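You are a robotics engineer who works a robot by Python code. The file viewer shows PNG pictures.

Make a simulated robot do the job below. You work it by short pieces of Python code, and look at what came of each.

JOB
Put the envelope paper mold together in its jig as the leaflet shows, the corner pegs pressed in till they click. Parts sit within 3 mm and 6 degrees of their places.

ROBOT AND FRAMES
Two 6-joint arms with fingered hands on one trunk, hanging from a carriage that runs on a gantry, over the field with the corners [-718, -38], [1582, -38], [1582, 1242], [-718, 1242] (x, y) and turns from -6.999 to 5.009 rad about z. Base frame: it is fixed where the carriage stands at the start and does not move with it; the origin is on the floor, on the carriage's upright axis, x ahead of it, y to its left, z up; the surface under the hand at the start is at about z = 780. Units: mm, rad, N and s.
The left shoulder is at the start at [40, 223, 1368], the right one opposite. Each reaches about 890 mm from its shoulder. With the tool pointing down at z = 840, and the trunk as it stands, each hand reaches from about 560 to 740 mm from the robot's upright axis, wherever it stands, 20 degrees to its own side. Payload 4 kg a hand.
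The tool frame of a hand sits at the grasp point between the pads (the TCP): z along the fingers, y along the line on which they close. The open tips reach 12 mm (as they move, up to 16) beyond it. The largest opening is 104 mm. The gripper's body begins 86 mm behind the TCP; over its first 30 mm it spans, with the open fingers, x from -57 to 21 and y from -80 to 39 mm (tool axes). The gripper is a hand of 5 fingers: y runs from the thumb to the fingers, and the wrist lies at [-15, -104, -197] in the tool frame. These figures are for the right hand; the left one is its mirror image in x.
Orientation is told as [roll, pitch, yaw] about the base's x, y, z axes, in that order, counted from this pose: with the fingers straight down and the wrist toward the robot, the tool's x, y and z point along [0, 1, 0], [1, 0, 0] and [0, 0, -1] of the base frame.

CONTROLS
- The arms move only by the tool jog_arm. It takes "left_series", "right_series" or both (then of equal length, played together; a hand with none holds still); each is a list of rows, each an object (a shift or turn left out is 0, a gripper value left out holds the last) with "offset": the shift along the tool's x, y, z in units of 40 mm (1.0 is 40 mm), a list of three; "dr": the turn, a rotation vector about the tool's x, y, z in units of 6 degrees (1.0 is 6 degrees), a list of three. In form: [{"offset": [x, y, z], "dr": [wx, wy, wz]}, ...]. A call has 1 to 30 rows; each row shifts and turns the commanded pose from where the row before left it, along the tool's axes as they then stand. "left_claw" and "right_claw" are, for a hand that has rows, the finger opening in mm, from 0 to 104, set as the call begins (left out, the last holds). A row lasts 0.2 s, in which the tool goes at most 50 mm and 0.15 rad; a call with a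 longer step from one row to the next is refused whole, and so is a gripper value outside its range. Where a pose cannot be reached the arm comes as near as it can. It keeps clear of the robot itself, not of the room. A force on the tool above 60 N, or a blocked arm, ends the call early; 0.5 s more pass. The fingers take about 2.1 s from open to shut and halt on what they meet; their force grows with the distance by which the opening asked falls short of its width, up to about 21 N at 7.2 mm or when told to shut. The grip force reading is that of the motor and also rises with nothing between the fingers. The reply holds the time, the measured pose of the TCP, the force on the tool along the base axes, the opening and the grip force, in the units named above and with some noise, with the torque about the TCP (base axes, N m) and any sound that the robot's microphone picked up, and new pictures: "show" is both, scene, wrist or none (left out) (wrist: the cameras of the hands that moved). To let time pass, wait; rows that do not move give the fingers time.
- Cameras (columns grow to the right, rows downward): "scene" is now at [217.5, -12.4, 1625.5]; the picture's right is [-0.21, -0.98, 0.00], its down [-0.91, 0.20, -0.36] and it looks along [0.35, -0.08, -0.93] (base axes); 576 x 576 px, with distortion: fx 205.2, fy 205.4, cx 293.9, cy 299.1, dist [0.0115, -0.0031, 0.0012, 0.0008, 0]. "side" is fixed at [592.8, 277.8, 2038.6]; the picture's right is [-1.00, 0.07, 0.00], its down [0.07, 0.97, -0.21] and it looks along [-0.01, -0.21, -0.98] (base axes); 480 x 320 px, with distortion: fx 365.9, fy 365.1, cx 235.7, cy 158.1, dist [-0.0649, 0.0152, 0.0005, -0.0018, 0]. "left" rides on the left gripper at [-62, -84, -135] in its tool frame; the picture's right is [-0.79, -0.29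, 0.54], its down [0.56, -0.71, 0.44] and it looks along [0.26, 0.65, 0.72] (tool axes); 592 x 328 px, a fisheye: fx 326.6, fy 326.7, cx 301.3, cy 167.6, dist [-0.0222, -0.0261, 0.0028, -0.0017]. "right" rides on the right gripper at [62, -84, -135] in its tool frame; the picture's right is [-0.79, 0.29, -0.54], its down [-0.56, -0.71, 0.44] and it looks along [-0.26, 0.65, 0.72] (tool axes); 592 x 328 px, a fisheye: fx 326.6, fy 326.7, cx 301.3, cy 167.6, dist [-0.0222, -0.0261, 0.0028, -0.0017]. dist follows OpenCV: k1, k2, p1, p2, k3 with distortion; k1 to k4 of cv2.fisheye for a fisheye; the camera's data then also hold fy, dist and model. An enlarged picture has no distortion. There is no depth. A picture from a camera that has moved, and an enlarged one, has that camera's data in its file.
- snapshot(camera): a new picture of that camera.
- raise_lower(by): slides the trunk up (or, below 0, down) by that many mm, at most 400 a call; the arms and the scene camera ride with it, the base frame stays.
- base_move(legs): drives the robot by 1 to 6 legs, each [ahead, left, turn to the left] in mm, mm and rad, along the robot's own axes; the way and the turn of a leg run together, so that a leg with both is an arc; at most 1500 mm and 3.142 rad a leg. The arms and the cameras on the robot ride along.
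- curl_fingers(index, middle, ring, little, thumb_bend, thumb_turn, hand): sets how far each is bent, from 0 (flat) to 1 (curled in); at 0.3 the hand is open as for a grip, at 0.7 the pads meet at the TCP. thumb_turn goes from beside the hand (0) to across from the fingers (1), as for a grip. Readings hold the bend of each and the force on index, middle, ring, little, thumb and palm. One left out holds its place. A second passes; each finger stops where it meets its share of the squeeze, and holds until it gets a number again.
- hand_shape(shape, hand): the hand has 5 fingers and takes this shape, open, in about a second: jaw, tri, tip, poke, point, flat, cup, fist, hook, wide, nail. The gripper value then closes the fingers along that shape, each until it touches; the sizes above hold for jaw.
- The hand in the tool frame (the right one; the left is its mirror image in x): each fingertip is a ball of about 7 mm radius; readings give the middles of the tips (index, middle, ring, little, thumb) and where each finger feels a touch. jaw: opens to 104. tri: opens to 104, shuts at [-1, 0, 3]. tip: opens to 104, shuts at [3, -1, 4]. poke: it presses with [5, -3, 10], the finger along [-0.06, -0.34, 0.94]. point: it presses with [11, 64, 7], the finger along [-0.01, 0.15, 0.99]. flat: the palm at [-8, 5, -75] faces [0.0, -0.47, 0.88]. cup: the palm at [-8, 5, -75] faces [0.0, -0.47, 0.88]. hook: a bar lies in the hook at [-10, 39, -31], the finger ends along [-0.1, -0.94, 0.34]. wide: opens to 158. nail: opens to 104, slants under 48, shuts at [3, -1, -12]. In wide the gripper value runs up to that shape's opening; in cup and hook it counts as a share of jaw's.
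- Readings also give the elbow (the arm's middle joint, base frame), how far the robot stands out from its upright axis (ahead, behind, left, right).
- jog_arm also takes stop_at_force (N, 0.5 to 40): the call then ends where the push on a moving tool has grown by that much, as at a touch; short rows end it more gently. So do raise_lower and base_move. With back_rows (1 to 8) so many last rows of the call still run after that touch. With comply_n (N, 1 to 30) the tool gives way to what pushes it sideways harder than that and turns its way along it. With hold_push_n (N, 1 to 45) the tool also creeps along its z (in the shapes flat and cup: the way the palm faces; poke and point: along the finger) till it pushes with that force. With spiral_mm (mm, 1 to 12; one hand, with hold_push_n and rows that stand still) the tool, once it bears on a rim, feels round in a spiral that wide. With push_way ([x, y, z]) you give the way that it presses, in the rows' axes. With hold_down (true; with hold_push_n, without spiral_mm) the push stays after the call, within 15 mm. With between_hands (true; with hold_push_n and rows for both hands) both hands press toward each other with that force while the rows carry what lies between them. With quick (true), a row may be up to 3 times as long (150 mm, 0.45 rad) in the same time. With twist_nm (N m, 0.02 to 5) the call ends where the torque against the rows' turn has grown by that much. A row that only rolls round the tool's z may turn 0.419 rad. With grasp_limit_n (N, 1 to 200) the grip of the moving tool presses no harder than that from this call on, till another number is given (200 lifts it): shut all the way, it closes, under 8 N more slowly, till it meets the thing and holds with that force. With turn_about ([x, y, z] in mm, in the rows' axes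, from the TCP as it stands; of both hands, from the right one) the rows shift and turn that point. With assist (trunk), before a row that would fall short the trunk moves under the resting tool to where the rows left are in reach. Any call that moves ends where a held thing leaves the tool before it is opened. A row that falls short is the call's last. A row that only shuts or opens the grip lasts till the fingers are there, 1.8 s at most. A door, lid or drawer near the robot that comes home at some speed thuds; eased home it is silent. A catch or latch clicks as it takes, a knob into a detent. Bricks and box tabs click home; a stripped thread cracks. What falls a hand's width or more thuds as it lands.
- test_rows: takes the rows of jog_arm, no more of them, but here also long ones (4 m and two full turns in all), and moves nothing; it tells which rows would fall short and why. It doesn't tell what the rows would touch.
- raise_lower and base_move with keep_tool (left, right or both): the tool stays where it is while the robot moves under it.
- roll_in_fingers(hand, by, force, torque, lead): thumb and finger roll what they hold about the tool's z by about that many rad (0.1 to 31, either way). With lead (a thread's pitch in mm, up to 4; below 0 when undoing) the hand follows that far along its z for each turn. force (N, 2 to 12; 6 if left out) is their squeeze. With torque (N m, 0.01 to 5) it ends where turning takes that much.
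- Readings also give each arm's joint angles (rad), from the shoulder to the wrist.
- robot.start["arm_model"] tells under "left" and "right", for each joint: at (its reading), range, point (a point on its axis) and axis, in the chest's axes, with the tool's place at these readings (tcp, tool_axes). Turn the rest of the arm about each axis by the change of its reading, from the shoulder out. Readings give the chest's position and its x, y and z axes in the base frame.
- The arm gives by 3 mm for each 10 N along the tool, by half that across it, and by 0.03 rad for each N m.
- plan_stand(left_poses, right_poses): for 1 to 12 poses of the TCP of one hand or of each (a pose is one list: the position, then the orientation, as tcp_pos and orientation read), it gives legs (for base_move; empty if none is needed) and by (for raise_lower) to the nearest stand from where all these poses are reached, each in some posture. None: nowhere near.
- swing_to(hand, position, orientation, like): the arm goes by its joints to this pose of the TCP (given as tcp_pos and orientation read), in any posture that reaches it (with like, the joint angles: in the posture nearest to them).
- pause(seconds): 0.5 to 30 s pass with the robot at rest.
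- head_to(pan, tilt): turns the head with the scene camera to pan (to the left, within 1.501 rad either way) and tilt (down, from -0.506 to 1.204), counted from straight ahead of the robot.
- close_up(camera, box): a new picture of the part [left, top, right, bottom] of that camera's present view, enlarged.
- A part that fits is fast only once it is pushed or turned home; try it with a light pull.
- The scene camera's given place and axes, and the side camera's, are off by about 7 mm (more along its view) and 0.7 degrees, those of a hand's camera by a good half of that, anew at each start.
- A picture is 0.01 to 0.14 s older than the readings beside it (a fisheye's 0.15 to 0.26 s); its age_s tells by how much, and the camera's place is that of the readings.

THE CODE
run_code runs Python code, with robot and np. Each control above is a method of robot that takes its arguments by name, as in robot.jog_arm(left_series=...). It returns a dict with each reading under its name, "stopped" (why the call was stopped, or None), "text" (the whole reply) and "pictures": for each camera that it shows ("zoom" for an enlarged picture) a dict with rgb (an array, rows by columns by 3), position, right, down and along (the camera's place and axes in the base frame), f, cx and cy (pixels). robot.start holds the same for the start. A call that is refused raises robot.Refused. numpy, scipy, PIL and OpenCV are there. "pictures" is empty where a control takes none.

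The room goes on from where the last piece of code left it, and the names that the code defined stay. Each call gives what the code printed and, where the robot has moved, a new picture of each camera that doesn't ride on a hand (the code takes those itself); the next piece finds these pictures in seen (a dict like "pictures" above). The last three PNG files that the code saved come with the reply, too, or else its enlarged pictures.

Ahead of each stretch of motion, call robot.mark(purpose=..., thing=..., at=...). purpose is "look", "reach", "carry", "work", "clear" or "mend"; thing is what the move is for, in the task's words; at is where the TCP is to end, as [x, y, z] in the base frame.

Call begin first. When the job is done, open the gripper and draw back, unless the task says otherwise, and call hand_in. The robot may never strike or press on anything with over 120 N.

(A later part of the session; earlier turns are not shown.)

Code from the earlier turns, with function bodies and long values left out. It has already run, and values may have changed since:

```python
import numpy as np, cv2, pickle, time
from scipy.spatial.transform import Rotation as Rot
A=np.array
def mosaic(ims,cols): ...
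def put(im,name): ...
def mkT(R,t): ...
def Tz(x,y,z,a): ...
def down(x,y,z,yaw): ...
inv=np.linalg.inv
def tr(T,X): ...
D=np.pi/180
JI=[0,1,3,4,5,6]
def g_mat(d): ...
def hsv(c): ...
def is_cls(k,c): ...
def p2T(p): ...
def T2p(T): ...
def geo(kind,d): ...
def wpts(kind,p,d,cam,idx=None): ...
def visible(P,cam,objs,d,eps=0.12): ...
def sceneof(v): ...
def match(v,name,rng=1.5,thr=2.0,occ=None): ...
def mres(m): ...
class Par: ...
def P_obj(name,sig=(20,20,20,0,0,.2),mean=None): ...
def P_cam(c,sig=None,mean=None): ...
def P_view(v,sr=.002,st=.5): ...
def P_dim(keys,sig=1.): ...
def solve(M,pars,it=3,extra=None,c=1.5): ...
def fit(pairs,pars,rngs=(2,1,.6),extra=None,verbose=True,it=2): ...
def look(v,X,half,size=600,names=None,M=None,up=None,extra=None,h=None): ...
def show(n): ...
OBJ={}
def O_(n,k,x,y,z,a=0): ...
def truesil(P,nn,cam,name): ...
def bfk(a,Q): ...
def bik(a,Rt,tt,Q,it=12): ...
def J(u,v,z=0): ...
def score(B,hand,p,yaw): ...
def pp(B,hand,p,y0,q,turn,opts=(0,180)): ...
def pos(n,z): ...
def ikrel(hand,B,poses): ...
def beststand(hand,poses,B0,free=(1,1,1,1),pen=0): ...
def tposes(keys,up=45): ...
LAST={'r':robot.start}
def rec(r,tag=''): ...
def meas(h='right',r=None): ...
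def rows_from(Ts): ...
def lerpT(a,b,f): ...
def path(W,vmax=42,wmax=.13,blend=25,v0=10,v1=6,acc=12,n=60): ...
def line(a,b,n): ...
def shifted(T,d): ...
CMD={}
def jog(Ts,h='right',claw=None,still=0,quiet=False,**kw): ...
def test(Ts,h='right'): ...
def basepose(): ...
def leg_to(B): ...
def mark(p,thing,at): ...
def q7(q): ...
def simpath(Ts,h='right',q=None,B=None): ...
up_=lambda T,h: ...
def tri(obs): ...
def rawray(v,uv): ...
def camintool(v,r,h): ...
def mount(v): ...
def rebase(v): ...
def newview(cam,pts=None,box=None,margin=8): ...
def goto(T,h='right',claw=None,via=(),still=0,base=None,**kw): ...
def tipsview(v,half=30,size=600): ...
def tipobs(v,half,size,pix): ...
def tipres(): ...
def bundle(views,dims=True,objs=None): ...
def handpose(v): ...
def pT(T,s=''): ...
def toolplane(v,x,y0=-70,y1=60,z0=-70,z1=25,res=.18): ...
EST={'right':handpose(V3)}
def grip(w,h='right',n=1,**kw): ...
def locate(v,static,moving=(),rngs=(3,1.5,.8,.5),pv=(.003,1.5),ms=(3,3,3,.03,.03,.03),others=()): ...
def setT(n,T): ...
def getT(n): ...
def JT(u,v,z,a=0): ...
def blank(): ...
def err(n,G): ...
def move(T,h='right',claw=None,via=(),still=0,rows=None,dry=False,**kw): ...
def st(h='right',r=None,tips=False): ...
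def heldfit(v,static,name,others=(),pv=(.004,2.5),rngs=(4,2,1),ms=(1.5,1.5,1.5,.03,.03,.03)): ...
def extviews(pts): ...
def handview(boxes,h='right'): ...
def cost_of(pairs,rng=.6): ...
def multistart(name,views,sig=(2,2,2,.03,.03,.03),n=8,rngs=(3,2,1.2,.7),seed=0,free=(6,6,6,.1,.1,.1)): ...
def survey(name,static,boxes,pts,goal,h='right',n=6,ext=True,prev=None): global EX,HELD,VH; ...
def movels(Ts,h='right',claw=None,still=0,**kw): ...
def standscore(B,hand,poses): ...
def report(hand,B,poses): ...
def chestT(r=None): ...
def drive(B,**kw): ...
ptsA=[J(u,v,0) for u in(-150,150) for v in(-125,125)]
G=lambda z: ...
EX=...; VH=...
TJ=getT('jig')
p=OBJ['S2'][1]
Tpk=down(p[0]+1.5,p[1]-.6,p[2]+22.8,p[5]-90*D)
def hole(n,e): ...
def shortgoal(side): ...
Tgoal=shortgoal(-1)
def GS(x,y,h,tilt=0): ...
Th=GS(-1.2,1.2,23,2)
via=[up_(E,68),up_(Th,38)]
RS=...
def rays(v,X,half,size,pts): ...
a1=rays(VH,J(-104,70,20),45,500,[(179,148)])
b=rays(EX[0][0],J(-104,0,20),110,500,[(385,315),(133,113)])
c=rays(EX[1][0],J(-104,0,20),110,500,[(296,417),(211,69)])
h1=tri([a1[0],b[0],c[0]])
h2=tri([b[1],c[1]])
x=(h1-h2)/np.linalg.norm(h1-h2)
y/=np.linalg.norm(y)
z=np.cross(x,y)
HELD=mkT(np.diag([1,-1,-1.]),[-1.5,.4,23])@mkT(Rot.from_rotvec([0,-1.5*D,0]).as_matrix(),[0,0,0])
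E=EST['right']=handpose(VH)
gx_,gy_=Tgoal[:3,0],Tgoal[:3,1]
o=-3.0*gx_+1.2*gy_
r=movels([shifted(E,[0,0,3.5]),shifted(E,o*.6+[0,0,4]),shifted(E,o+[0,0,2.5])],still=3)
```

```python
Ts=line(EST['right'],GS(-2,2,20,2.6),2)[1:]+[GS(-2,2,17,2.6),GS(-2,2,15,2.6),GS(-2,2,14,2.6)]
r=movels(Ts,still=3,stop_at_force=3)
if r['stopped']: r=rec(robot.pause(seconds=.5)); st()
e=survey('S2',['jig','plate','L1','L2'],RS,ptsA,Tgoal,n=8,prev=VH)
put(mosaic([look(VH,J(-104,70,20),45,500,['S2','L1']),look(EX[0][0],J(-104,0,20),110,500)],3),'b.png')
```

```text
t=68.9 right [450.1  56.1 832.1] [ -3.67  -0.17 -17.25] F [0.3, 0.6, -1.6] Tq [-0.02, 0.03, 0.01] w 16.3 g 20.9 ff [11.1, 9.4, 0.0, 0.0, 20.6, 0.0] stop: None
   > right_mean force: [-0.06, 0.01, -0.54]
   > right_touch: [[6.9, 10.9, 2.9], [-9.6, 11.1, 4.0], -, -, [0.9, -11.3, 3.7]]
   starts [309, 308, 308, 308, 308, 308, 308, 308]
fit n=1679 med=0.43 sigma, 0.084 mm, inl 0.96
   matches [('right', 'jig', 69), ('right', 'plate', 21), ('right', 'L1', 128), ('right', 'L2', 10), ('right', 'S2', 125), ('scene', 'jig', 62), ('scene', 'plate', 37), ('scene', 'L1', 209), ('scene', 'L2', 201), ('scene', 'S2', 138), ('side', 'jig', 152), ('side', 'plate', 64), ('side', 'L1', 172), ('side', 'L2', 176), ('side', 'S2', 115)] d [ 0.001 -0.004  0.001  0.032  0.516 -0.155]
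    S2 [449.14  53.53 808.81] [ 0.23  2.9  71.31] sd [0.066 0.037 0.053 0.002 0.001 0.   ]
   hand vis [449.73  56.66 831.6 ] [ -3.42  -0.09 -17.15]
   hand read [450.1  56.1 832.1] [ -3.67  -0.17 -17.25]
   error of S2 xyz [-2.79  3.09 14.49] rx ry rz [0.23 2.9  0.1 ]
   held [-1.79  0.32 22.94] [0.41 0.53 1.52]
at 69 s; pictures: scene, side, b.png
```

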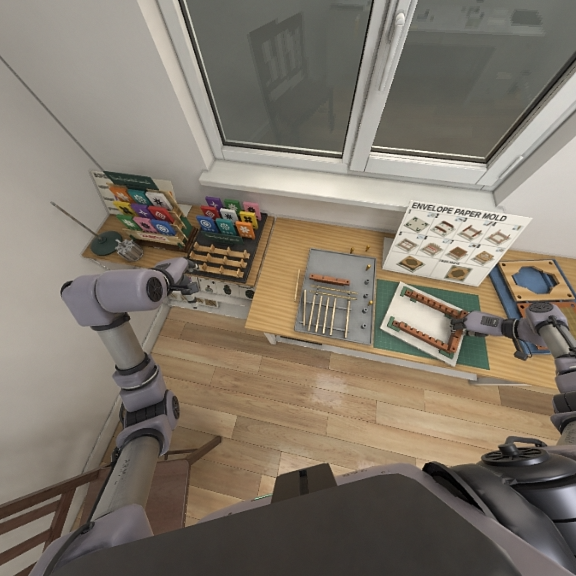

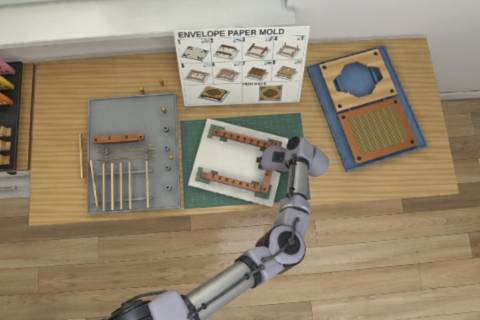

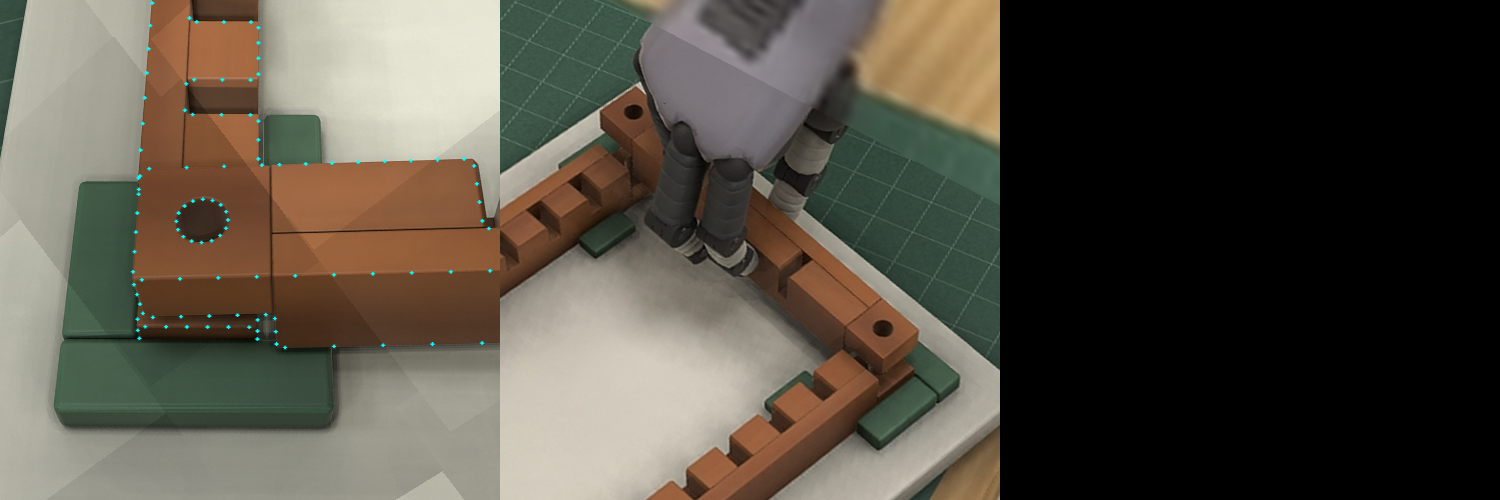

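```python
Ts=[GS(-.8,2.2,14.2,2.7),GS(.9,1.5,14,2.6),GS(.9,1.3,13,1.6),GS(.8,1.3,11.8,.5),GS(.6,1.2,11,0),GS(.3,.3,11,0),GS(.2,-.3,10.8,0)]
r=movels(Ts,still=3,stop_at_force=5)
if r['stopped']: r=rec(robot.pause(seconds=.5)); st()
e=survey('S2',['jig','plate','L1','L2'],RS,ptsA,Tgoal,n=8,prev=VH)
put(mosaic([look(VH,J(-104,70,20),45,500,['S2','L1']),look(EX[0][0],J(-104,0,20),110,500),look(EX[1][0],J(-104,0,20),110,500)],3),'b.png')
```

```text
t=71.1 right [453.3  58.5 828.5] [ -0.52  -0.46 -17.42] F [-0.1, -0.1, -0.9] Tq [0.01, 0.01, -0.02] w 16.3 g 20.8 ff [11.0, 9.6, 0.0, 0.1, 20.5, 0.0] stop: None
   > right_mean force: [-0.06, -0.14, -0.6]
   > right_touch: [[7.2, 11.0, 3.2], [-10.2, 11.4, 3.6], -, -, [0.1, -10.4, 2.6]]
   starts [289, 289, 289, 289, 289, 289, 288, 288]
fit n=1638 med=0.41 sigma, 0.077 mm, inl 0.96
   matches [('right', 'jig', 70), ('right', 'plate', 24), ('right', 'L1', 125), ('right', 'L2', 11), ('right', 'S2', 123), ('scene', 'jig', 62), ('scene', 'plate', 39), ('scene', 'L1', 200), ('scene', 'L2', 191), ('scene', 'S2', 126), ('side', 'jig', 148), ('side', 'plate', 61), ('side', 'L1', 174), ('side', 'L2', 174), ('side', 'S2', 110)] d [ 0.001 -0.005 -0.001  1.32   1.108  0.769]
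    S2 [452.68  55.36 804.91] [ 0.01 -0.04 71.12] sd [0.067 0.037 0.065 0.003 0.001 0.   ]
   hand vis [452.88  57.37 827.79] [ -0.33  -0.32 -17.27]
   hand read [453.3  58.5 828.5] [ -0.52  -0.46 -17.42]
   error of S2 xyz [ 0.08  0.32 10.59] rx ry rz [ 0.01 -0.04 -0.1 ]
   held [-1.85  0.28 22.9 ] [0.34 0.37 1.61]
at 71 s; pictures: scene, side, b.png
```

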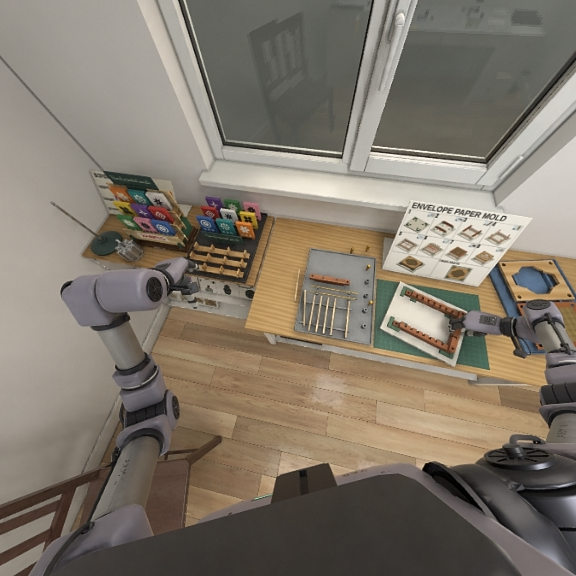

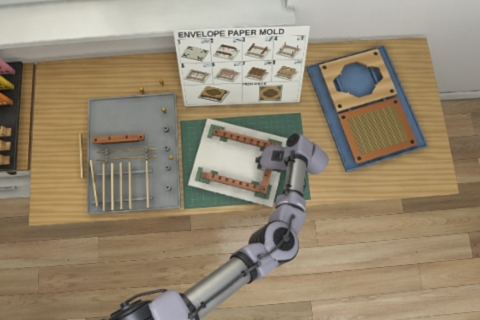

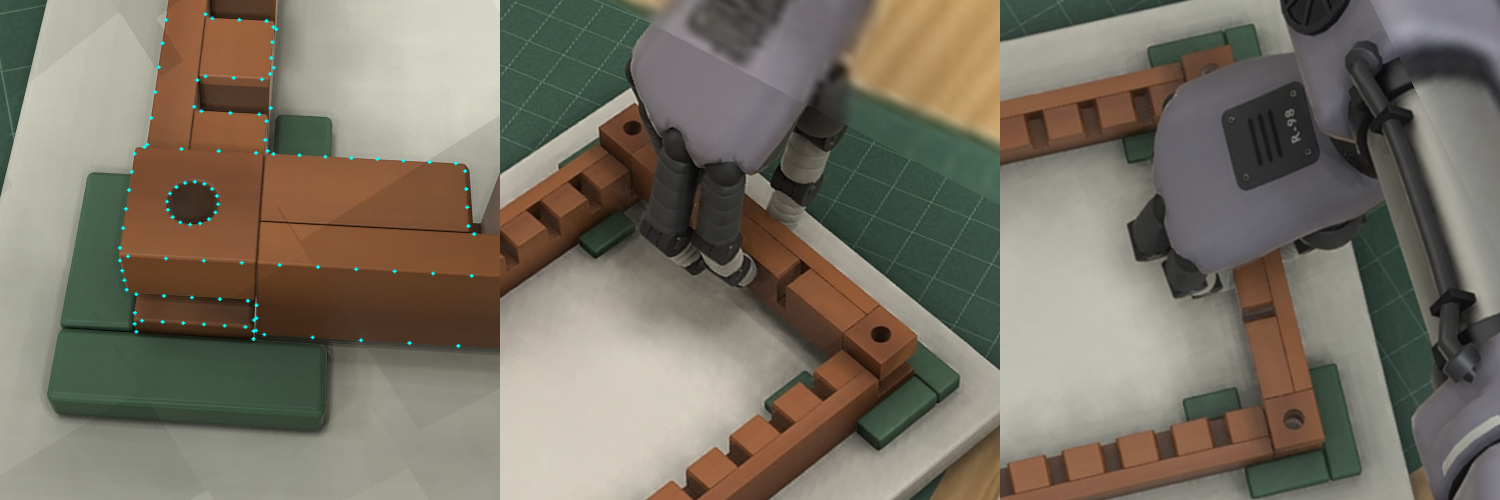

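```python
Ts=[GS(0,-.3,10.3),GS(0,-.4,9),GS(0,-.4,7),GS(0,-.3,4.5),GS(0,-.2,2.2),GS(0,-.1,.6),GS(0,-.1,-.4)]
r=movels(Ts,still=3,stop_at_force=4)
if r['stopped']: r=rec(robot.pause(seconds=.5)); st()
e=survey('S2',['jig','plate','L1','L2'],RS,ptsA,Tgoal,n=6,prev=VH)
put(mosaic([look(VH,J(-104,70,20),45,500,['S2','L1']),look(EX[0][0],J(-104,0,20),110,500),look(EX[1][0],J(-104,0,20),110,500)],3),'b.png')
```

```text
t=73.3 right [452.6  57.7 817.9] [ -0.52  -0.46 -17.42] F [0.2, -0.6, -0.7] Tq [0.0, -0.01, -0.01] w 16.3 g 20.9 ff [11.2, 9.7, 0.0, 0.0, 20.4, 0.0] stop: None
   > right_mean force: [0.37, -0.09, -0.56]
   > right_touch: [[7.4, 11.4, 3.4], [-10.3, 10.7, 3.8], -, -, [-0.4, -11.9, 3.5]]
   starts [231, 230, 230, 230, 230, 230]
fit n=1582 med=0.64 sigma, 0.115 mm, inl 0.90
   matches [('right', 'jig', 46), ('right', 'plate', 19), ('right', 'L1', 117), ('right', 'L2', 6), ('right', 'S2', 116), ('scene', 'jig', 66), ('scene', 'plate', 37), ('scene', 'L1', 198), ('scene', 'L2', 192), ('scene', 'S2', 119), ('side', 'jig', 155), ('side', 'plate', 56), ('side', 'L1', 175), ('side', 'L2', 174), ('side', 'S2', 106)] d [ 0.002 -0.005  0.001  0.764  0.846  0.547]
    S2 [452.5   55.24 794.21] [-0.37 -0.08 70.96] sd [0.073 0.04  0.075 0.003 0.001 0.   ]
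   hand vis [452.47  57.29 817.21] [ -0.27  -0.4  -17.28]
   hand read [452.6  57.7 817.9] [ -0.52  -0.46 -17.42]
   error of S2 xyz [-0.08  0.45 -0.1 ] rx ry rz [-0.37 -0.08 -0.25]
   held [-1.84  0.47 23.01] [0.04 0.33 1.75]
at 73 s; pictures: scene, side, b.png
```

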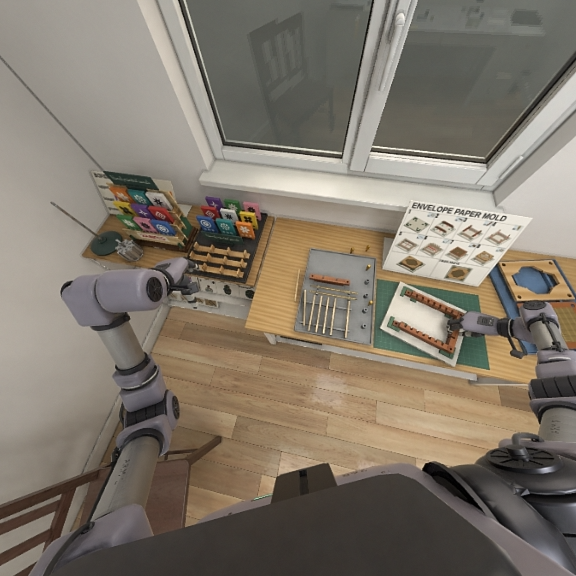

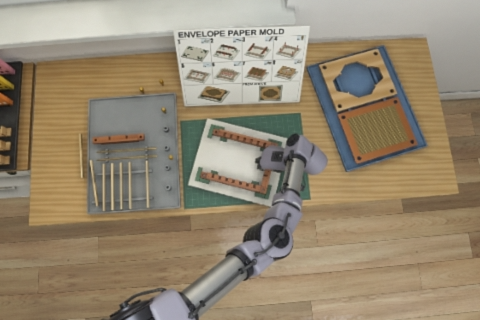

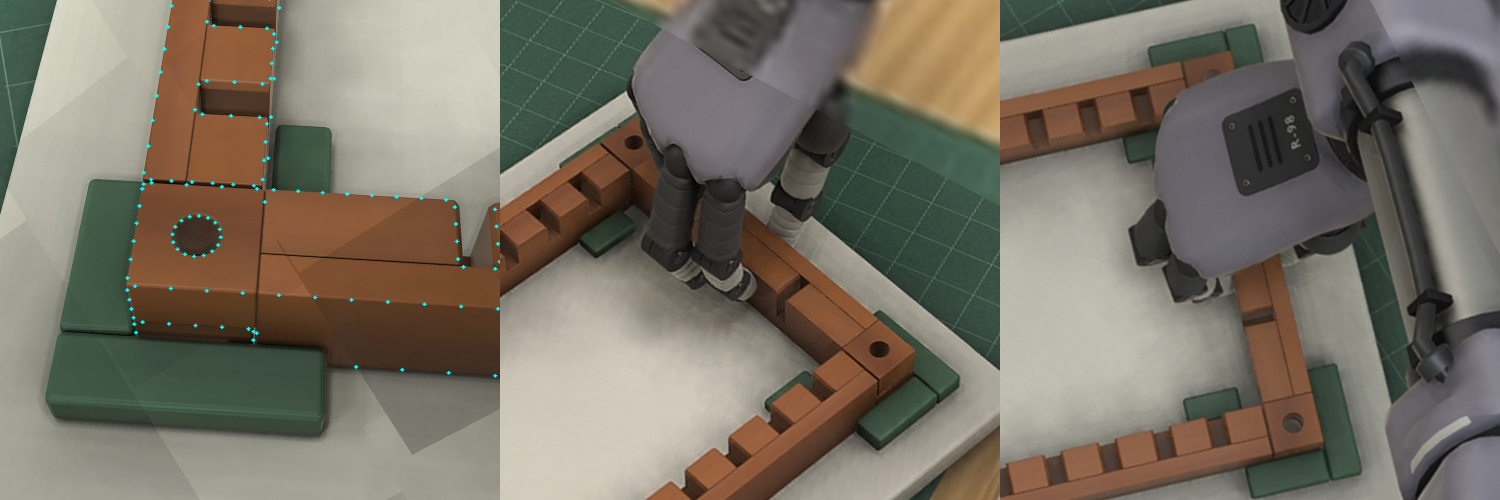

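```python
p=OBJ['S1'][1]
Tpk=down(p[0]+1.5,p[1]-.6,p[2]+22.8,p[5]-90*D); Tpre=up_(Tpk,22)
mark('clear','first short rail',up_(EST['right'],60))
r=grip(30)
E=EST['right']; via=[up_(E,62),up_(Tpre,45)]
if move(Tpre,via=via,dry=True,blend=35):
    mark('reach','second short rail',Tpk)
    r=move(Tpre,via=via,blend=35,v1=4,still=3,vmax=38,wmax=.11)
    VH=handview([[0,60,330,328]]); M=locate(VH,['S1','W1','W2','R6','R7'],rngs=(4,2,1,.5),pv=(.003,2))
    EX=extviews(ptsA)
    for w,pw in EX: fit([(w,k) for k in('jig','plate')],P_view(w,*pw),rngs=(3,2,1),verbose=False)
    def framecheck(names,views):
        for n,g in(('L1',JT(0,79,0)),('L2',JT(0,-79,0,180)),('S2',JT(-104,0,0,90)),('S1',JT(104,0,0,-90))):
            if n in names: fit([(w,n) for w in views],P_obj(n,(1,1,1,.01,.01,.01)),rngs=(1,.6),verbose=False); err(n,g)
    framecheck(['L1','L2','S2'],[w for w,_ in EX])
    put(mosaic([look(VH,tr(handpose(VH),[40,0,20]),70,500,['S1','W2']),look(EX[0][0],J(0,0,10),160,500)],2),'b.png')
    Tgoal=shortgoal(1); HELD=mkT(Rot.from_rotvec([.4*D,.5*D,1.5*D]).as_matrix()@np.diag([1,-1,-1.]),[-1.8,.3,23])
    Th=GS(-2,2.5,31,2.6); pT(Th); move(Th,via=[up_(EST['right'],40),up_(Th,30)],dry=True,blend=30); move(GS(0,0,0),via=[up_(EST['right'],40),up_(Th,30),Th],dry=True,blend=30)
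```

```text
t=74.8 right [452.2  57.8 818.1] [ -0.52  -0.46 -17.42] F [-0.3, 0.1, -0.5] Tq [0.02, 0.01, 0.0] w 30.0 g 0.0 ff [0.0, 0.1, 0.0, 0.0, 0.1, 0.0] stop: None
   > right_mean force: [0.24, -0.11, -0.04]
   tips [[8.0, 21.7, 3.5], [-9.2, 22.6, 4.1], [-25.9, -7.2, -55.9], [-42.0, -8.9, -62.5], [0.4, -23.1, 3.2]] chest [958.2, 563.0, 1368.4]
sim ok True min margin 0.27 min sv 0.096 max step 0.41 end [ 0.37 -0.13  1.11 -0.47 -0.92  0.59] sv end 0.35
19 rows: every row is in reach
t=79.5 right [972.9 -90.4 830.5] [ -0.17  -0.46 -89.78] F [0.0, -0.2, 0.2] Tq [0.0, -0.01, 0.01] w 30.2 g 0.1 ff [0.0, 0.1, 0.0, 0.0, 0.0, 0.0] stop: None
   > right_mean force: [-0.05, 0.06, 0.16]
fit n=285 med=0.73 sigma, 0.055 mm, inl 0.99
   matches [('right', 'S1', 84), ('right', 'W1', 30), ('right', 'W2', 42), ('right', 'R6', 48), ('right', 'R7', 81)] d [ 0.001 -0.     0.001 -0.346 -0.122 -0.386]
   hand vis [973.45 -90.2  830.63] [ -0.11  -0.5  -89.8 ]
   hand read [972.9 -90.4 830.5] [ -0.17  -0.46 -89.78]
   error of L1 xyz [-0.04  0.69 -0.82] rx ry rz [ 0.27  0.05 -0.01]
   error of L2 xyz [-0.11 -0.09 -0.79] rx ry rz [-0.07 -0.12 -0.01]
   error of S2 xyz [ 0.58  0.7  -0.68] rx ry rz [-0.07  0.03  0.01]
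 [652.53 -14.66 848.08] [ -3.1   -0.32 162.62]
sim ok True min margin 0.06 min sv 0.342 max step 0.12 end [ 0.35  0.29  1.12 -0.25 -1.88  2.07] sv end 0.34
20 rows: every row is in reach
sim ok True min margin 0.05 min sv 0.323 max step 0.12 end [ 0.33  0.28  1.04 -0.28 -1.76  2.13] sv end 0.32
21 rows: every row is in reach
at 80 s; pictures: scene, side, b.png
```

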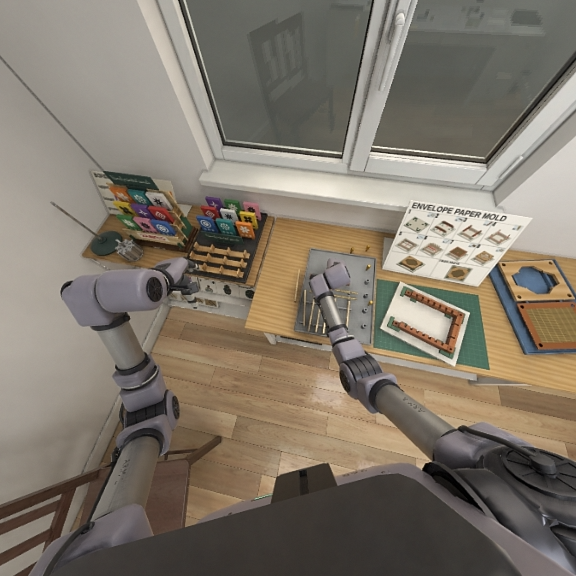

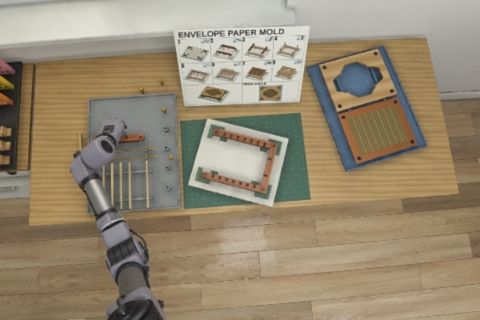

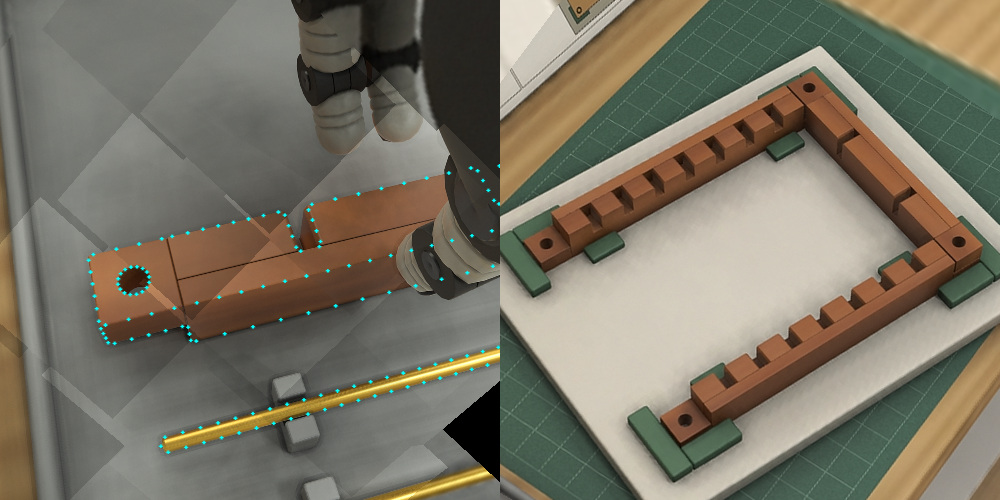

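```python
EST['right']=handpose(VH)
r=move(Tpk,via=[up_(Tpk,14)],vmax=6,blend=6,stop_at_force=4)
assert r['stopped'] is None
r=grip(0)
Th=GS(-2,2.5,32,2.6)
E=EST['right']; via=[up_(E,66),up_(Th,26)]
mark('carry','second short rail',GS(0,0,0))
r=move(Th,via=via,blend=30,v0=6,v1=3,still=3)
e=survey('S1',['jig','plate','L1','L2','S2'],RS,ptsA,Tgoal,n=10)
put(mosaic([look(VH,J(104,-70,20),45,500,['S1','L2']),look(EX[0][0],J(104,0,20),110,500,['S1']),look(EX[1][0],J(104,0,20),110,500,['S1'])],3),'b.png')
```

```text
t=80.8 right [964.6 -87.8 809.1] [ -0.23   0.11 -90.3 ] F [0.1, 0.1, -0.6] Tq [-0.01, 0.02, 0.0] w 30.2 g 0.0 ff [0.0, 0.0, 0.1, 0.1, 0.0, 0.0] stop: None
t=81.9 right [964.3 -87.6 808.9] [ -0.34   0.11 -90.3 ] F [0.0, 0.0, 0.2] Tq [0.01, 0.02, 0.01] w 20.4 g 20.5 ff [6.2, 7.1, 0.0, 0.0, 13.2, 0.0] stop: None
   > right_mean force: [-0.22, -0.11, 0.24]
   > right_touch: [[6.6, 12.2, 2.9], [-11.4, 11.4, 3.3], -, -, [-0.2, -10.3, 3.3]]
   tips [[7.0, 15.5, 3.0], [-9.6, 15.5, 2.6], [-26.9, -6.7, -57.0], [-41.6, -8.7, -64.1], [0.0, -16.3, 1.9]] chest [958.2, 563.1, 1368.4]
t=86.9 right [650.4 -14.  849.6] [ -3.27  -0.17 162.38] F [-0.7, 0.3, -0.2] Tq [0.01, -0.02, 0.02] w 18.2 g 20.9 ff [9.1, 9.3, 0.0, 0.0, 18.5, 0.1] stop: None
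   > right_mean force: [0.03, -0.21, -0.67]
   > right_touch: [[6.9, 12.6, 3.5], [-10.0, 12.0, 2.8], -, -, [-0.3, -10.1, 3.1]]
   starts [189, 188, 188, 188, 188, 188, 111, 98, 76, 41]
fit n=1648 med=0.43 sigma, 0.078 mm, inl 0.96
   matches [('right', 'jig', 70), ('right', 'plate', 27), ('right', 'L1', 15), ('right', 'L2', 141), ('right', 'S2', 36), ('right', 'S1', 123), ('scene', 'jig', 40), ('scene', 'plate', 40), ('scene', 'L1', 92), ('scene', 'L2', 92), ('scene', 'S2', 158), ('scene', 'S1', 15), ('side', 'jig', 146), ('side', 'plate', 66), ('side', 'L1', 159), ('side', 'L2', 152), ('side', 'S2', 168), ('side', 'S1', 108)] d [ 0.001 -0.001 -0.001 -1.148  1.113 -0.54 ]
    S1 [650.74 -15.03 825.67] [   1.5     2.82 -108.95] sd [0.076 0.044 0.067 0.003 0.001 0.001]
   hand vis [651.59 -14.86 848.85] [ -3.28  -0.16 162.46]
   hand read [650.4 -14.  849.6] [ -3.27  -0.17 162.38]
   error of S1 xyz [ 1.96  1.44 31.46] rx ry rz [ 1.5   2.82 -0.05]
   held [ 1.74  0.69 23.12] [1.73 0.48 1.36]
at 87 s; pictures: scene, side, b.png
```

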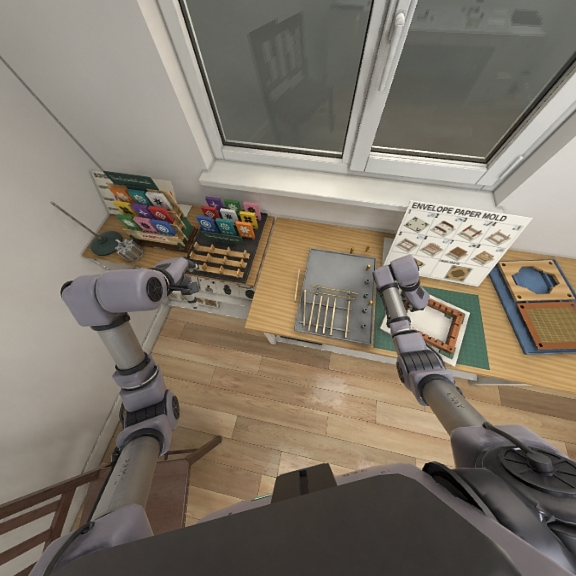

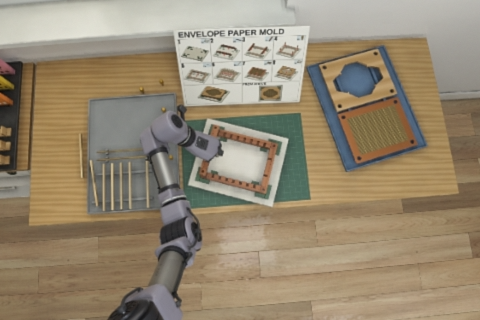

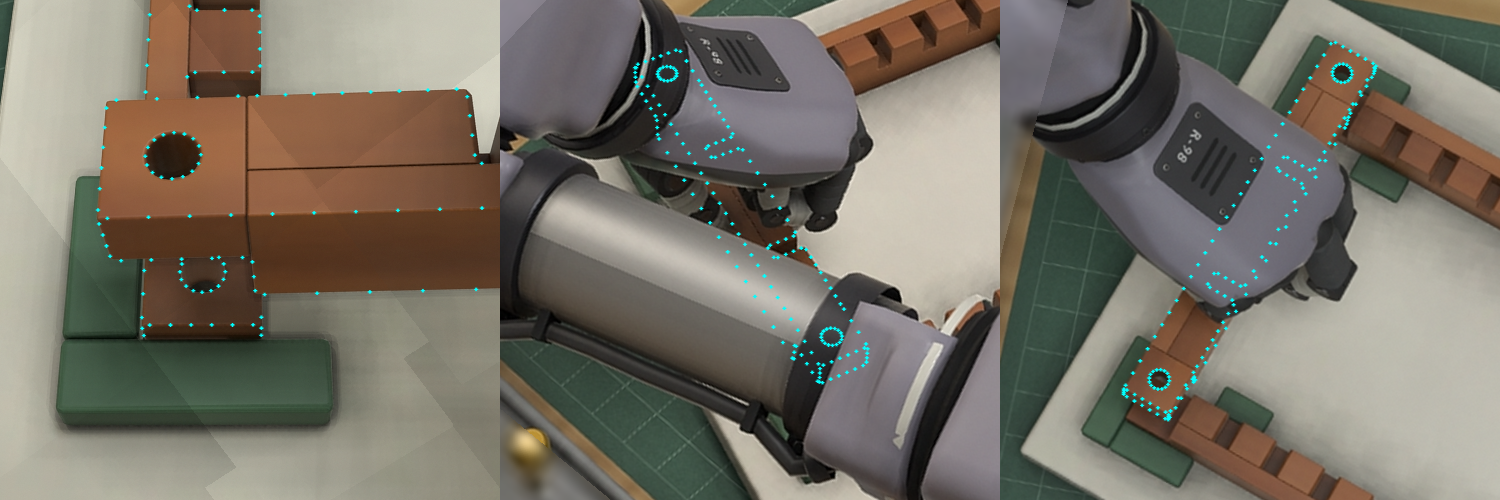

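```python
def offs(tag=''):
    print('   %s cmd'%tag,CMD['right'][:3,3].round(2),'read-cmd',(meas()[:3,3]-CMD['right'][:3,3]).round(2),'est-cmd',(EST['right'][:3,3]-CMD['right'][:3,3]).round(2))
offs()
Ts=line(EST['right'],GS(-2,2.3,27,2.6),2)[1:]+[GS(-2,2.3,22,2.6),GS(-2,2.3,18,2.6),GS(-2,2.3,15.3,2.6),GS(-2,2.3,14.2,2.6)]
r=movels(Ts,still=3,stop_at_force=3)
if r['stopped']: r=rec(robot.pause(seconds=.5)); st()
e=survey('S1',['jig','plate','L1','L2','S2'],RS,ptsA,Tgoal,n=8,prev=VH); offs()
if abs(e[0]+2)<1.6 and abs(e[2]-14.2)<1.2 and abs(e[4]/D-2.6)<.8 and e[1]>1 and abs(e[5])<.012:
    Ts=[GS(-.8,2.,14,2.6),GS(.9,1.6,14,2.6),GS(.9,1.4,13,1.6),GS(.8,1.4,11.8,.5),GS(.6,1.3,11,0),GS(.3,.4,11,0),GS(.2,-.3,10.8,0)]
    r=movels(Ts,still=3,stop_at_force=5)
    if r['stopped']: r=rec(robot.pause(seconds=.5)); st()
    e=survey('S1',['jig','plate','L1','L2','S2'],RS,ptsA,Tgoal,n=8,prev=VH); offs()
put(mosaic([look(VH,J(104,-70,20),45,500,['S1','L2']),look(EX[1][0],J(104,0,20),110,500)],2),'b.png')
```

```text
cmd [650.49 -14.06 849.47] read-cmd [-0.09  0.06  0.13] est-cmd [ 1.1  -0.81 -0.62]
t=88.9 right [651.6 -10.1 831.9] [ -2.98  -1.66 162.55] F [0.1, -0.3, -0.2] Tq [0.0, -0.02, 0.01] w 18.2 g 20.5 ff [9.0, 9.4, 0.0, 0.0, 18.7, 0.0] stop: None
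   > right_mean force: [0.0, -0.13, -0.88]
   > right_touch: [[7.5, 12.3, 2.9], [-10.8, 11.8, 2.7], -, -, [0.1, -10.7, 2.6]]
   starts [177, 177, 177, 176, 176, 176, 176, 176]
fit n=1700 med=0.42 sigma, 0.075 mm, inl 0.95
   matches [('right', 'jig', 72), ('right', 'plate', 21), ('right', 'L1', 11), ('right', 'L2', 146), ('right', 'S2', 35), ('right', 'S1', 123), ('scene', 'jig', 41), ('scene', 'plate', 44), ('scene', 'L1', 121), ('scene', 'L2', 101), ('scene', 'S2', 157), ('scene', 'S1', 22), ('side', 'jig', 162), ('side', 'plate', 66), ('side', 'L1', 150), ('side', 'L2', 151), ('side', 'S2', 170), ('side', 'S1', 107)] d [-0.002  0.     0.    -0.696  0.477 -0.72 ]
    S1 [650.96 -10.75 808.47] [  -0.6     2.59 -108.95] sd [0.078 0.044 0.068 0.003 0.001 0.001]
   hand vis [652.67 -10.76 831.72] [ -3.    -1.6  162.48]
   hand read [651.6 -10.1 831.9] [ -2.98  -1.66 162.55]
   error of S1 xyz [-2.16  0.25 14.26] rx ry rz [-0.6   2.59 -0.05]
   held [ 1.72  0.98 23.23] [1.07 0.39 1.36]
    cmd [653.19 -10.7  832.19] read-cmd [-1.59  0.6  -0.29] est-cmd [-0.52 -0.06 -0.47]
at 89 s; pictures: scene, side, b.png
```

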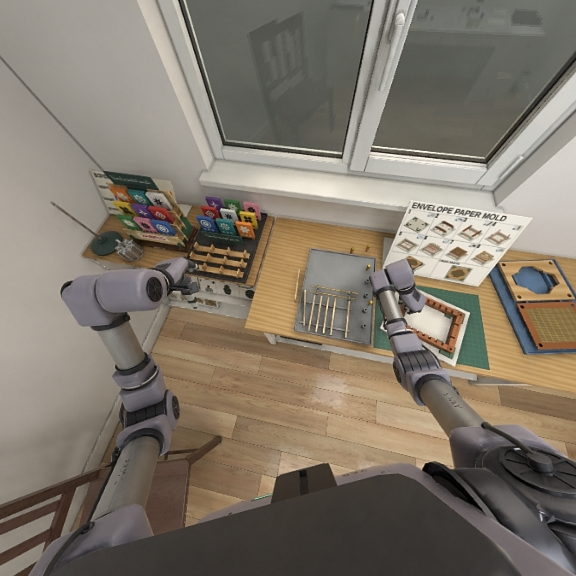

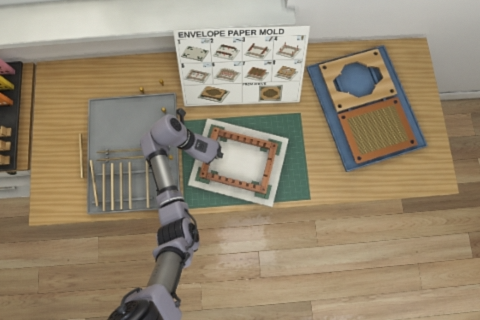

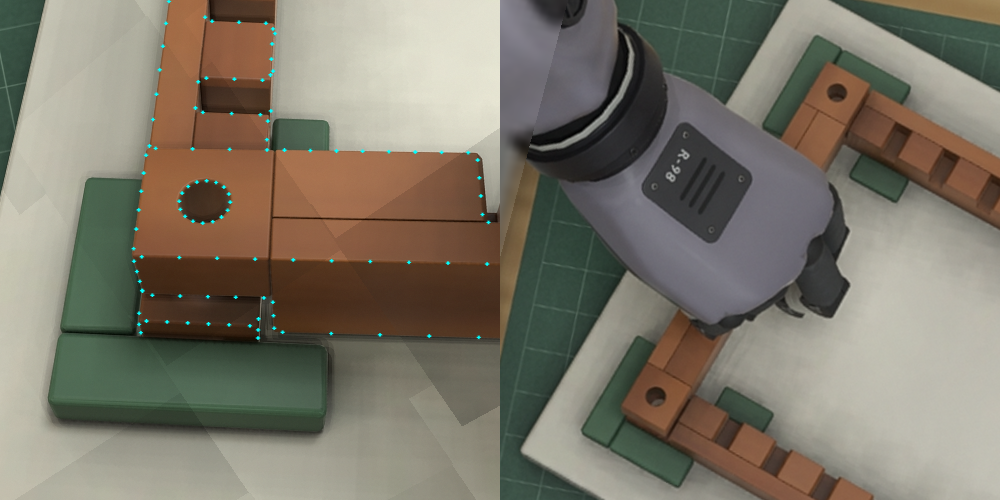

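```python
OLOG=[]
def offs(tag=''):
    OLOG.append((tag,CMD['right'].copy(),meas().copy(),EST['right'].copy(),A(LAST['r']['right_joint angles'])[JI],chestT()))
    print('   %s cmd'%tag,CMD['right'][:3,3].round(2),'read-cmd',(meas()[:3,3]-CMD['right'][:3,3]).round(2),'est-cmd',(EST['right'][:3,3]-CMD['right'][:3,3]).round(2))
offs()
Ts=[GS(-.8,.9,14,2.6),GS(.9,1.2,14,2.6),GS(.9,1.2,13,1.6),GS(.8,1.2,11.8,.5),GS(.6,1.1,11,0),GS(.3,.5,11,0),GS(.2,0,10.8,0)]
r=movels(Ts,still=3,stop_at_force=5)
if r['stopped']: r=rec(robot.pause(seconds=.5)); st()
e=survey('S1',['jig','plate','L1','L2','S2'],RS,ptsA,Tgoal,n=8,prev=VH); offs()
if abs(e[4])<.012 and e[2]<12 and abs(e[5])<.01:
    dy=-.1 if e[1]<.3 else -.4
    Ts=[GS(0,dy,10.3),GS(0,dy,9),GS(0,dy,7),GS(0,dy,4.5),GS(0,-.1,2.2),GS(0,-.1,.6),GS(0,-.1,-.5)]
    r=movels(Ts,still=3,stop_at_force=4)
    if r['stopped']: r=rec(robot.pause(seconds=.5)); st()
    e=survey('S1',['jig','plate','L1','L2','S2'],RS,ptsA,Tgoal,n=6,prev=VH); offs()
put(mosaic([look(VH,J(104,-70,20),45,500,['S1','L2']),look(EX[1][0],J(104,0,20),110,500)],2),'b.png')
```

```text
cmd [653.19 -10.7  832.19] read-cmd [-1.59  0.6  -0.29] est-cmd [-0.52 -0.06 -0.47]
t=91.2 right [651.5 -12.7 827.7] [ -0.34  -0.92 162.49] F [0.8, -0.1, -1.2] Tq [0.0, -0.01, -0.01] w 18.1 g 21.6 ff [9.4, 9.2, 0.0, 0.0, 18.7, 0.0] stop: None
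   > right_mean force: [-0.04, -0.15, -0.45]
   > right_touch: [[7.2, 11.8, 2.9], [-9.8, 12.3, 2.9], -, -, [0.6, -10.5, 2.9]]
   starts [197, 197, 196, 196, 196, 196, 196, 196]
fit n=1674 med=0.46 sigma, 0.088 mm, inl 0.93
   matches [('right', 'jig', 67), ('right', 'plate', 21), ('right', 'L1', 9), ('right', 'L2', 126), ('right', 'S2', 25), ('right', 'S1', 123), ('scene', 'jig', 43), ('scene', 'plate', 44), ('scene', 'L1', 128), ('scene', 'L2', 103), ('scene', 'S2', 158), ('scene', 'S1', 22), ('side', 'jig', 158), ('side', 'plate', 66), ('side', 'L1', 154), ('side', 'L2', 150), ('side', 'S2', 169), ('side', 'S1', 108)] d [-0.001 -0.001  0.002  0.897  0.625 -1.106]
    S1 [651.4  -13.63 805.52] [   1.09   -0.17 -108.83] sd [0.074 0.041 0.069 0.003 0.001 0.001]
   hand vis [652.76 -12.34 828.57] [ -0.26  -0.89 162.38]
   hand read [651.5 -12.7 827.7] [ -0.34  -0.92 162.49]
   error of S1 xyz [ 0.42  1.61 11.31] rx ry rz [ 1.09 -0.17  0.07]
   held [ 1.74  0.54 23.05] [1.98 0.43 1.21]
    cmd [652.29 -11.78 828.7 ] read-cmd [-0.79 -0.92 -1.  ] est-cmd [ 0.46 -0.56 -0.13]
t=93.4 right [651.1 -10.3 817.3] [ -0.34  -2.01 162.38] F [0.0, 0.0, 0.3] Tq [-0.01, -0.04, -0.02] w 17.4 g 20.7 ff [9.7, 9.0, 0.0, 0.0, 19.0, 0.1] stop: None
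   > right_mean force: [0.07, 0.32, 0.5]
   > right_touch: [[6.4, 11.9, 3.5], [-10.1, 11.4, 2.9], -, -, [0.2, -10.2, 2.4]]
   starts [154, 139, 139, 139, 138, 138]
fit n=1628 med=0.70 sigma, 0.127 mm, inl 0.87
   matches [('right', 'jig', 44), ('right', 'plate', 19), ('right', 'L1', 2), ('right', 'L2', 134), ('right', 'S2', 12), ('right', 'S1', 109), ('scene', 'jig', 44), ('scene', 'plate', 45), ('scene', 'L1', 138), ('scene', 'L2', 114), ('scene', 'S2', 159), ('scene', 'S1', 24), ('side', 'jig', 157), ('side', 'plate', 67), ('side', 'L1', 152), ('side', 'L2', 147), ('side', 'S2', 173), ('side', 'S1', 88)] d [ 0.005 -0.004  0.007 -0.953  1.453 -0.515]
    S1 [650.14 -13.2  793.07] [   0.29   -0.32 -109.19] sd [0.087 0.044 0.095 0.003 0.001 0.001]
   hand vis [651.85 -11.79 816.22] [  0.14  -2.2  162.35]
   hand read [651.1 -10.3 817.3] [ -0.34  -2.01 162.38]
   error of S1 xyz [ 0.42  0.28 -1.14] rx ry rz [ 0.29 -0.32 -0.29]
   held [ 1.8   0.31 23.19] [2.48 0.15 1.55]
    cmd [651.21 -11.04 816.87] read-cmd [-0.11  0.74  0.43] est-cmd [ 0.64 -0.75 -0.65]
at 93 s; pictures: scene, side, b.png
```

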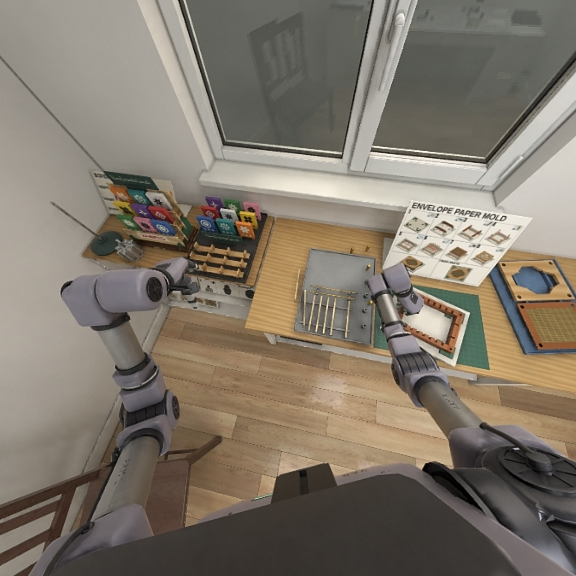

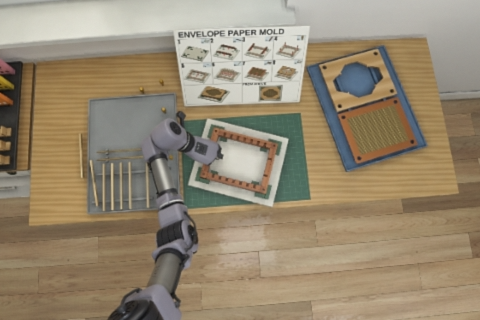

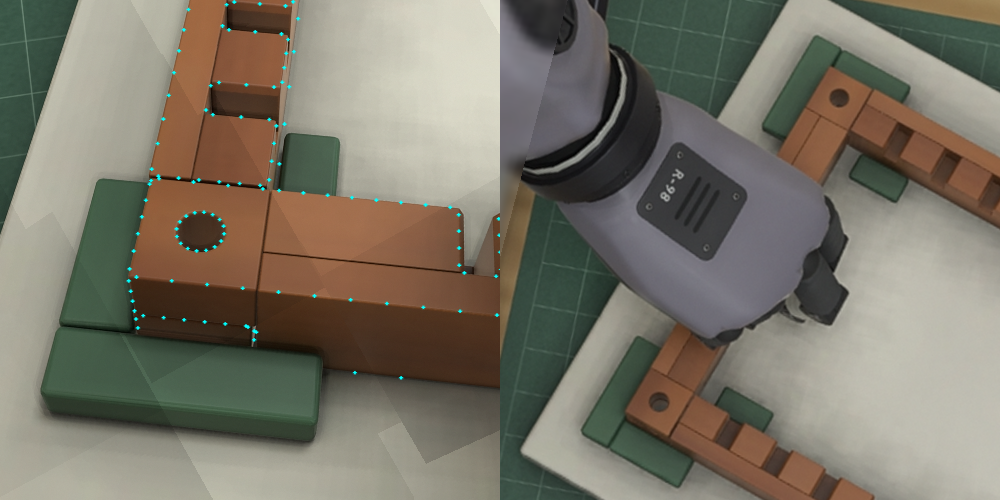

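```python
mark('clear','second short rail',up_(EST['right'],60))
r=grip(30)
for n in('P1','P2','P3','P4'): show(n)
holes={(a,b):J(104*a,79*b,25.3) for a in(1,-1) for b in(1,-1)}
pegpts=[pos('P1',822),pos('P2',822),pos('P3',815),pos('P4',815)]+[h+[0,0,25] for h in holes.values()]
YAWS=np.arange(-150,-19,10)
def posescore(B,P,hand='right'):
    Q,ok,sv,mg=ikrel(hand,B,P); q2lim=np.interp(Q[:,0],[-.4,0,.6],[-.14,-.21,-.3]); mg=np.minimum(mg,(Q[:,1]-q2lim)*1.5)
    return np.where(ok,np.minimum(mg/.25,sv/.16),-1)
def pegscore(B):
    P=[[*(p+[0,0,dz]),y] for p in pegpts for y in YAWS for dz in(0,40)]
    S=posescore(B,P).reshape(len(pegpts),len(YAWS),2).min(2); return S
out=[]
for x in(700,760,820,880,940):
    for y in(380,430,480):
        for hd in(-45,-55,-65,-75):
            S=pegscore([x,y,hd,1368]); out.append((S.max(1).min(),x,y,hd,YAWS[S.argmax(1)],S.max(1).round(1)))
out.sort(key=lambda t:-t[0])
for o in out[:8]: print(o)
blank()
```

```text
t=94.9 right [651.  -10.3 817. ] [ -0.34  -2.01 162.38] F [0.9, 0.5, 0.1] Tq [-0.03, -0.03, 0.01] w 31.9 g 0.1 ff [0.0, 0.0, 0.0, 0.0, 0.0, 0.0] stop: None
   > right_mean force: [0.12, 0.1, 0.72]
   tips [[7.7, 21.7, 3.6], [-9.9, 22.4, 4.0], [-25.9, -7.0, -56.6], [-42.0, -9.4, -63.8], [0.0, -23.5, 1.3]] chest [958.2, 563.0, 1368.4]
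P1    [784.51  -5.41 786.96] [0. 0. 0.]
P2    [ 803.4  -179.52  786.79] [0. 0. 0.]
P3    [ 882.14 -266.38  779.37] [0. 0. 0.]
P4    [ 810.25 -292.47  779.56] [0. 0. 0.]
(np.float64(1.0899411707055422), 880, 430, -75, array([ -20,  -20,  -60,  -80,  -20, -100, -150, -150]), array([1.6, 2. , 1.1, 1.1, 1.1, 2.4, 1.2, 1.7]))
(np.float64(0.7937269457798912), 820, 430, -65, array([ -20,  -20,  -50,  -70,  -20, -110, -150, -150]), array([1.5, 2.3, 1.6, 1.7, 0.8, 2.2, 0.8, 1.1]))
(np.float64(0.7355843710449587), 760, 480, -55, array([ -20,  -40,  -70,  -70,  -70, -110, -150, -150]), array([2.1, 2.5, 0.7, 0.9, 1. , 2.4, 1. , 0.8]))
(np.float64(0.6483562151968059), 760, 430, -55, array([ -20,  -20,  -50,  -70,  -60, -110, -150, -150]), array([1.5, 2.6, 1.9, 2. , 0.6, 2. , 0.7, 0.7]))
(np.float64(0.48505227697016373), 880, 380, -75, array([ -20,  -20,  -30,  -50,  -20,  -20, -150, -150]), array([1.2, 2. , 1.4, 1.7, 0.7, 1.9, 0.5, 1.2]))
(np.float64(0.44513513987733777), 700, 430, -45, array([ -20,  -40,  -60,  -70,  -50, -110, -150, -150]), array([1.5, 2.6, 2.1, 2.2, 0.6, 1.8, 0.5, 0.4]))
(np.float64(0.40031956250604805), 700, 430, -55, array([ -20,  -20,  -60,  -60,  -20,  -20, -120, -140]), array([0.4, 2.1, 1.2, 1.6, 0.7, 1.9, 0.6, 1.4]))
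(np.float64(0.3506526349561999), 760, 430, -65, array([ -20,  -20,  -60,  -70,  -20,  -20, -150, -150]), array([0.4, 1.8, 1. , 1.2, 0.8, 2.1, 1. , 1.6]))
at 95 s; pictures: scene, side, z.png
```

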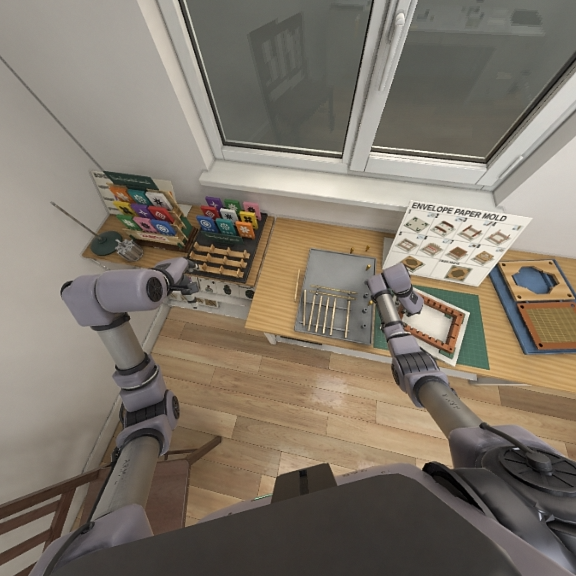

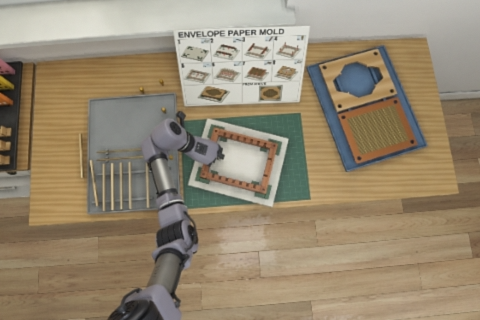

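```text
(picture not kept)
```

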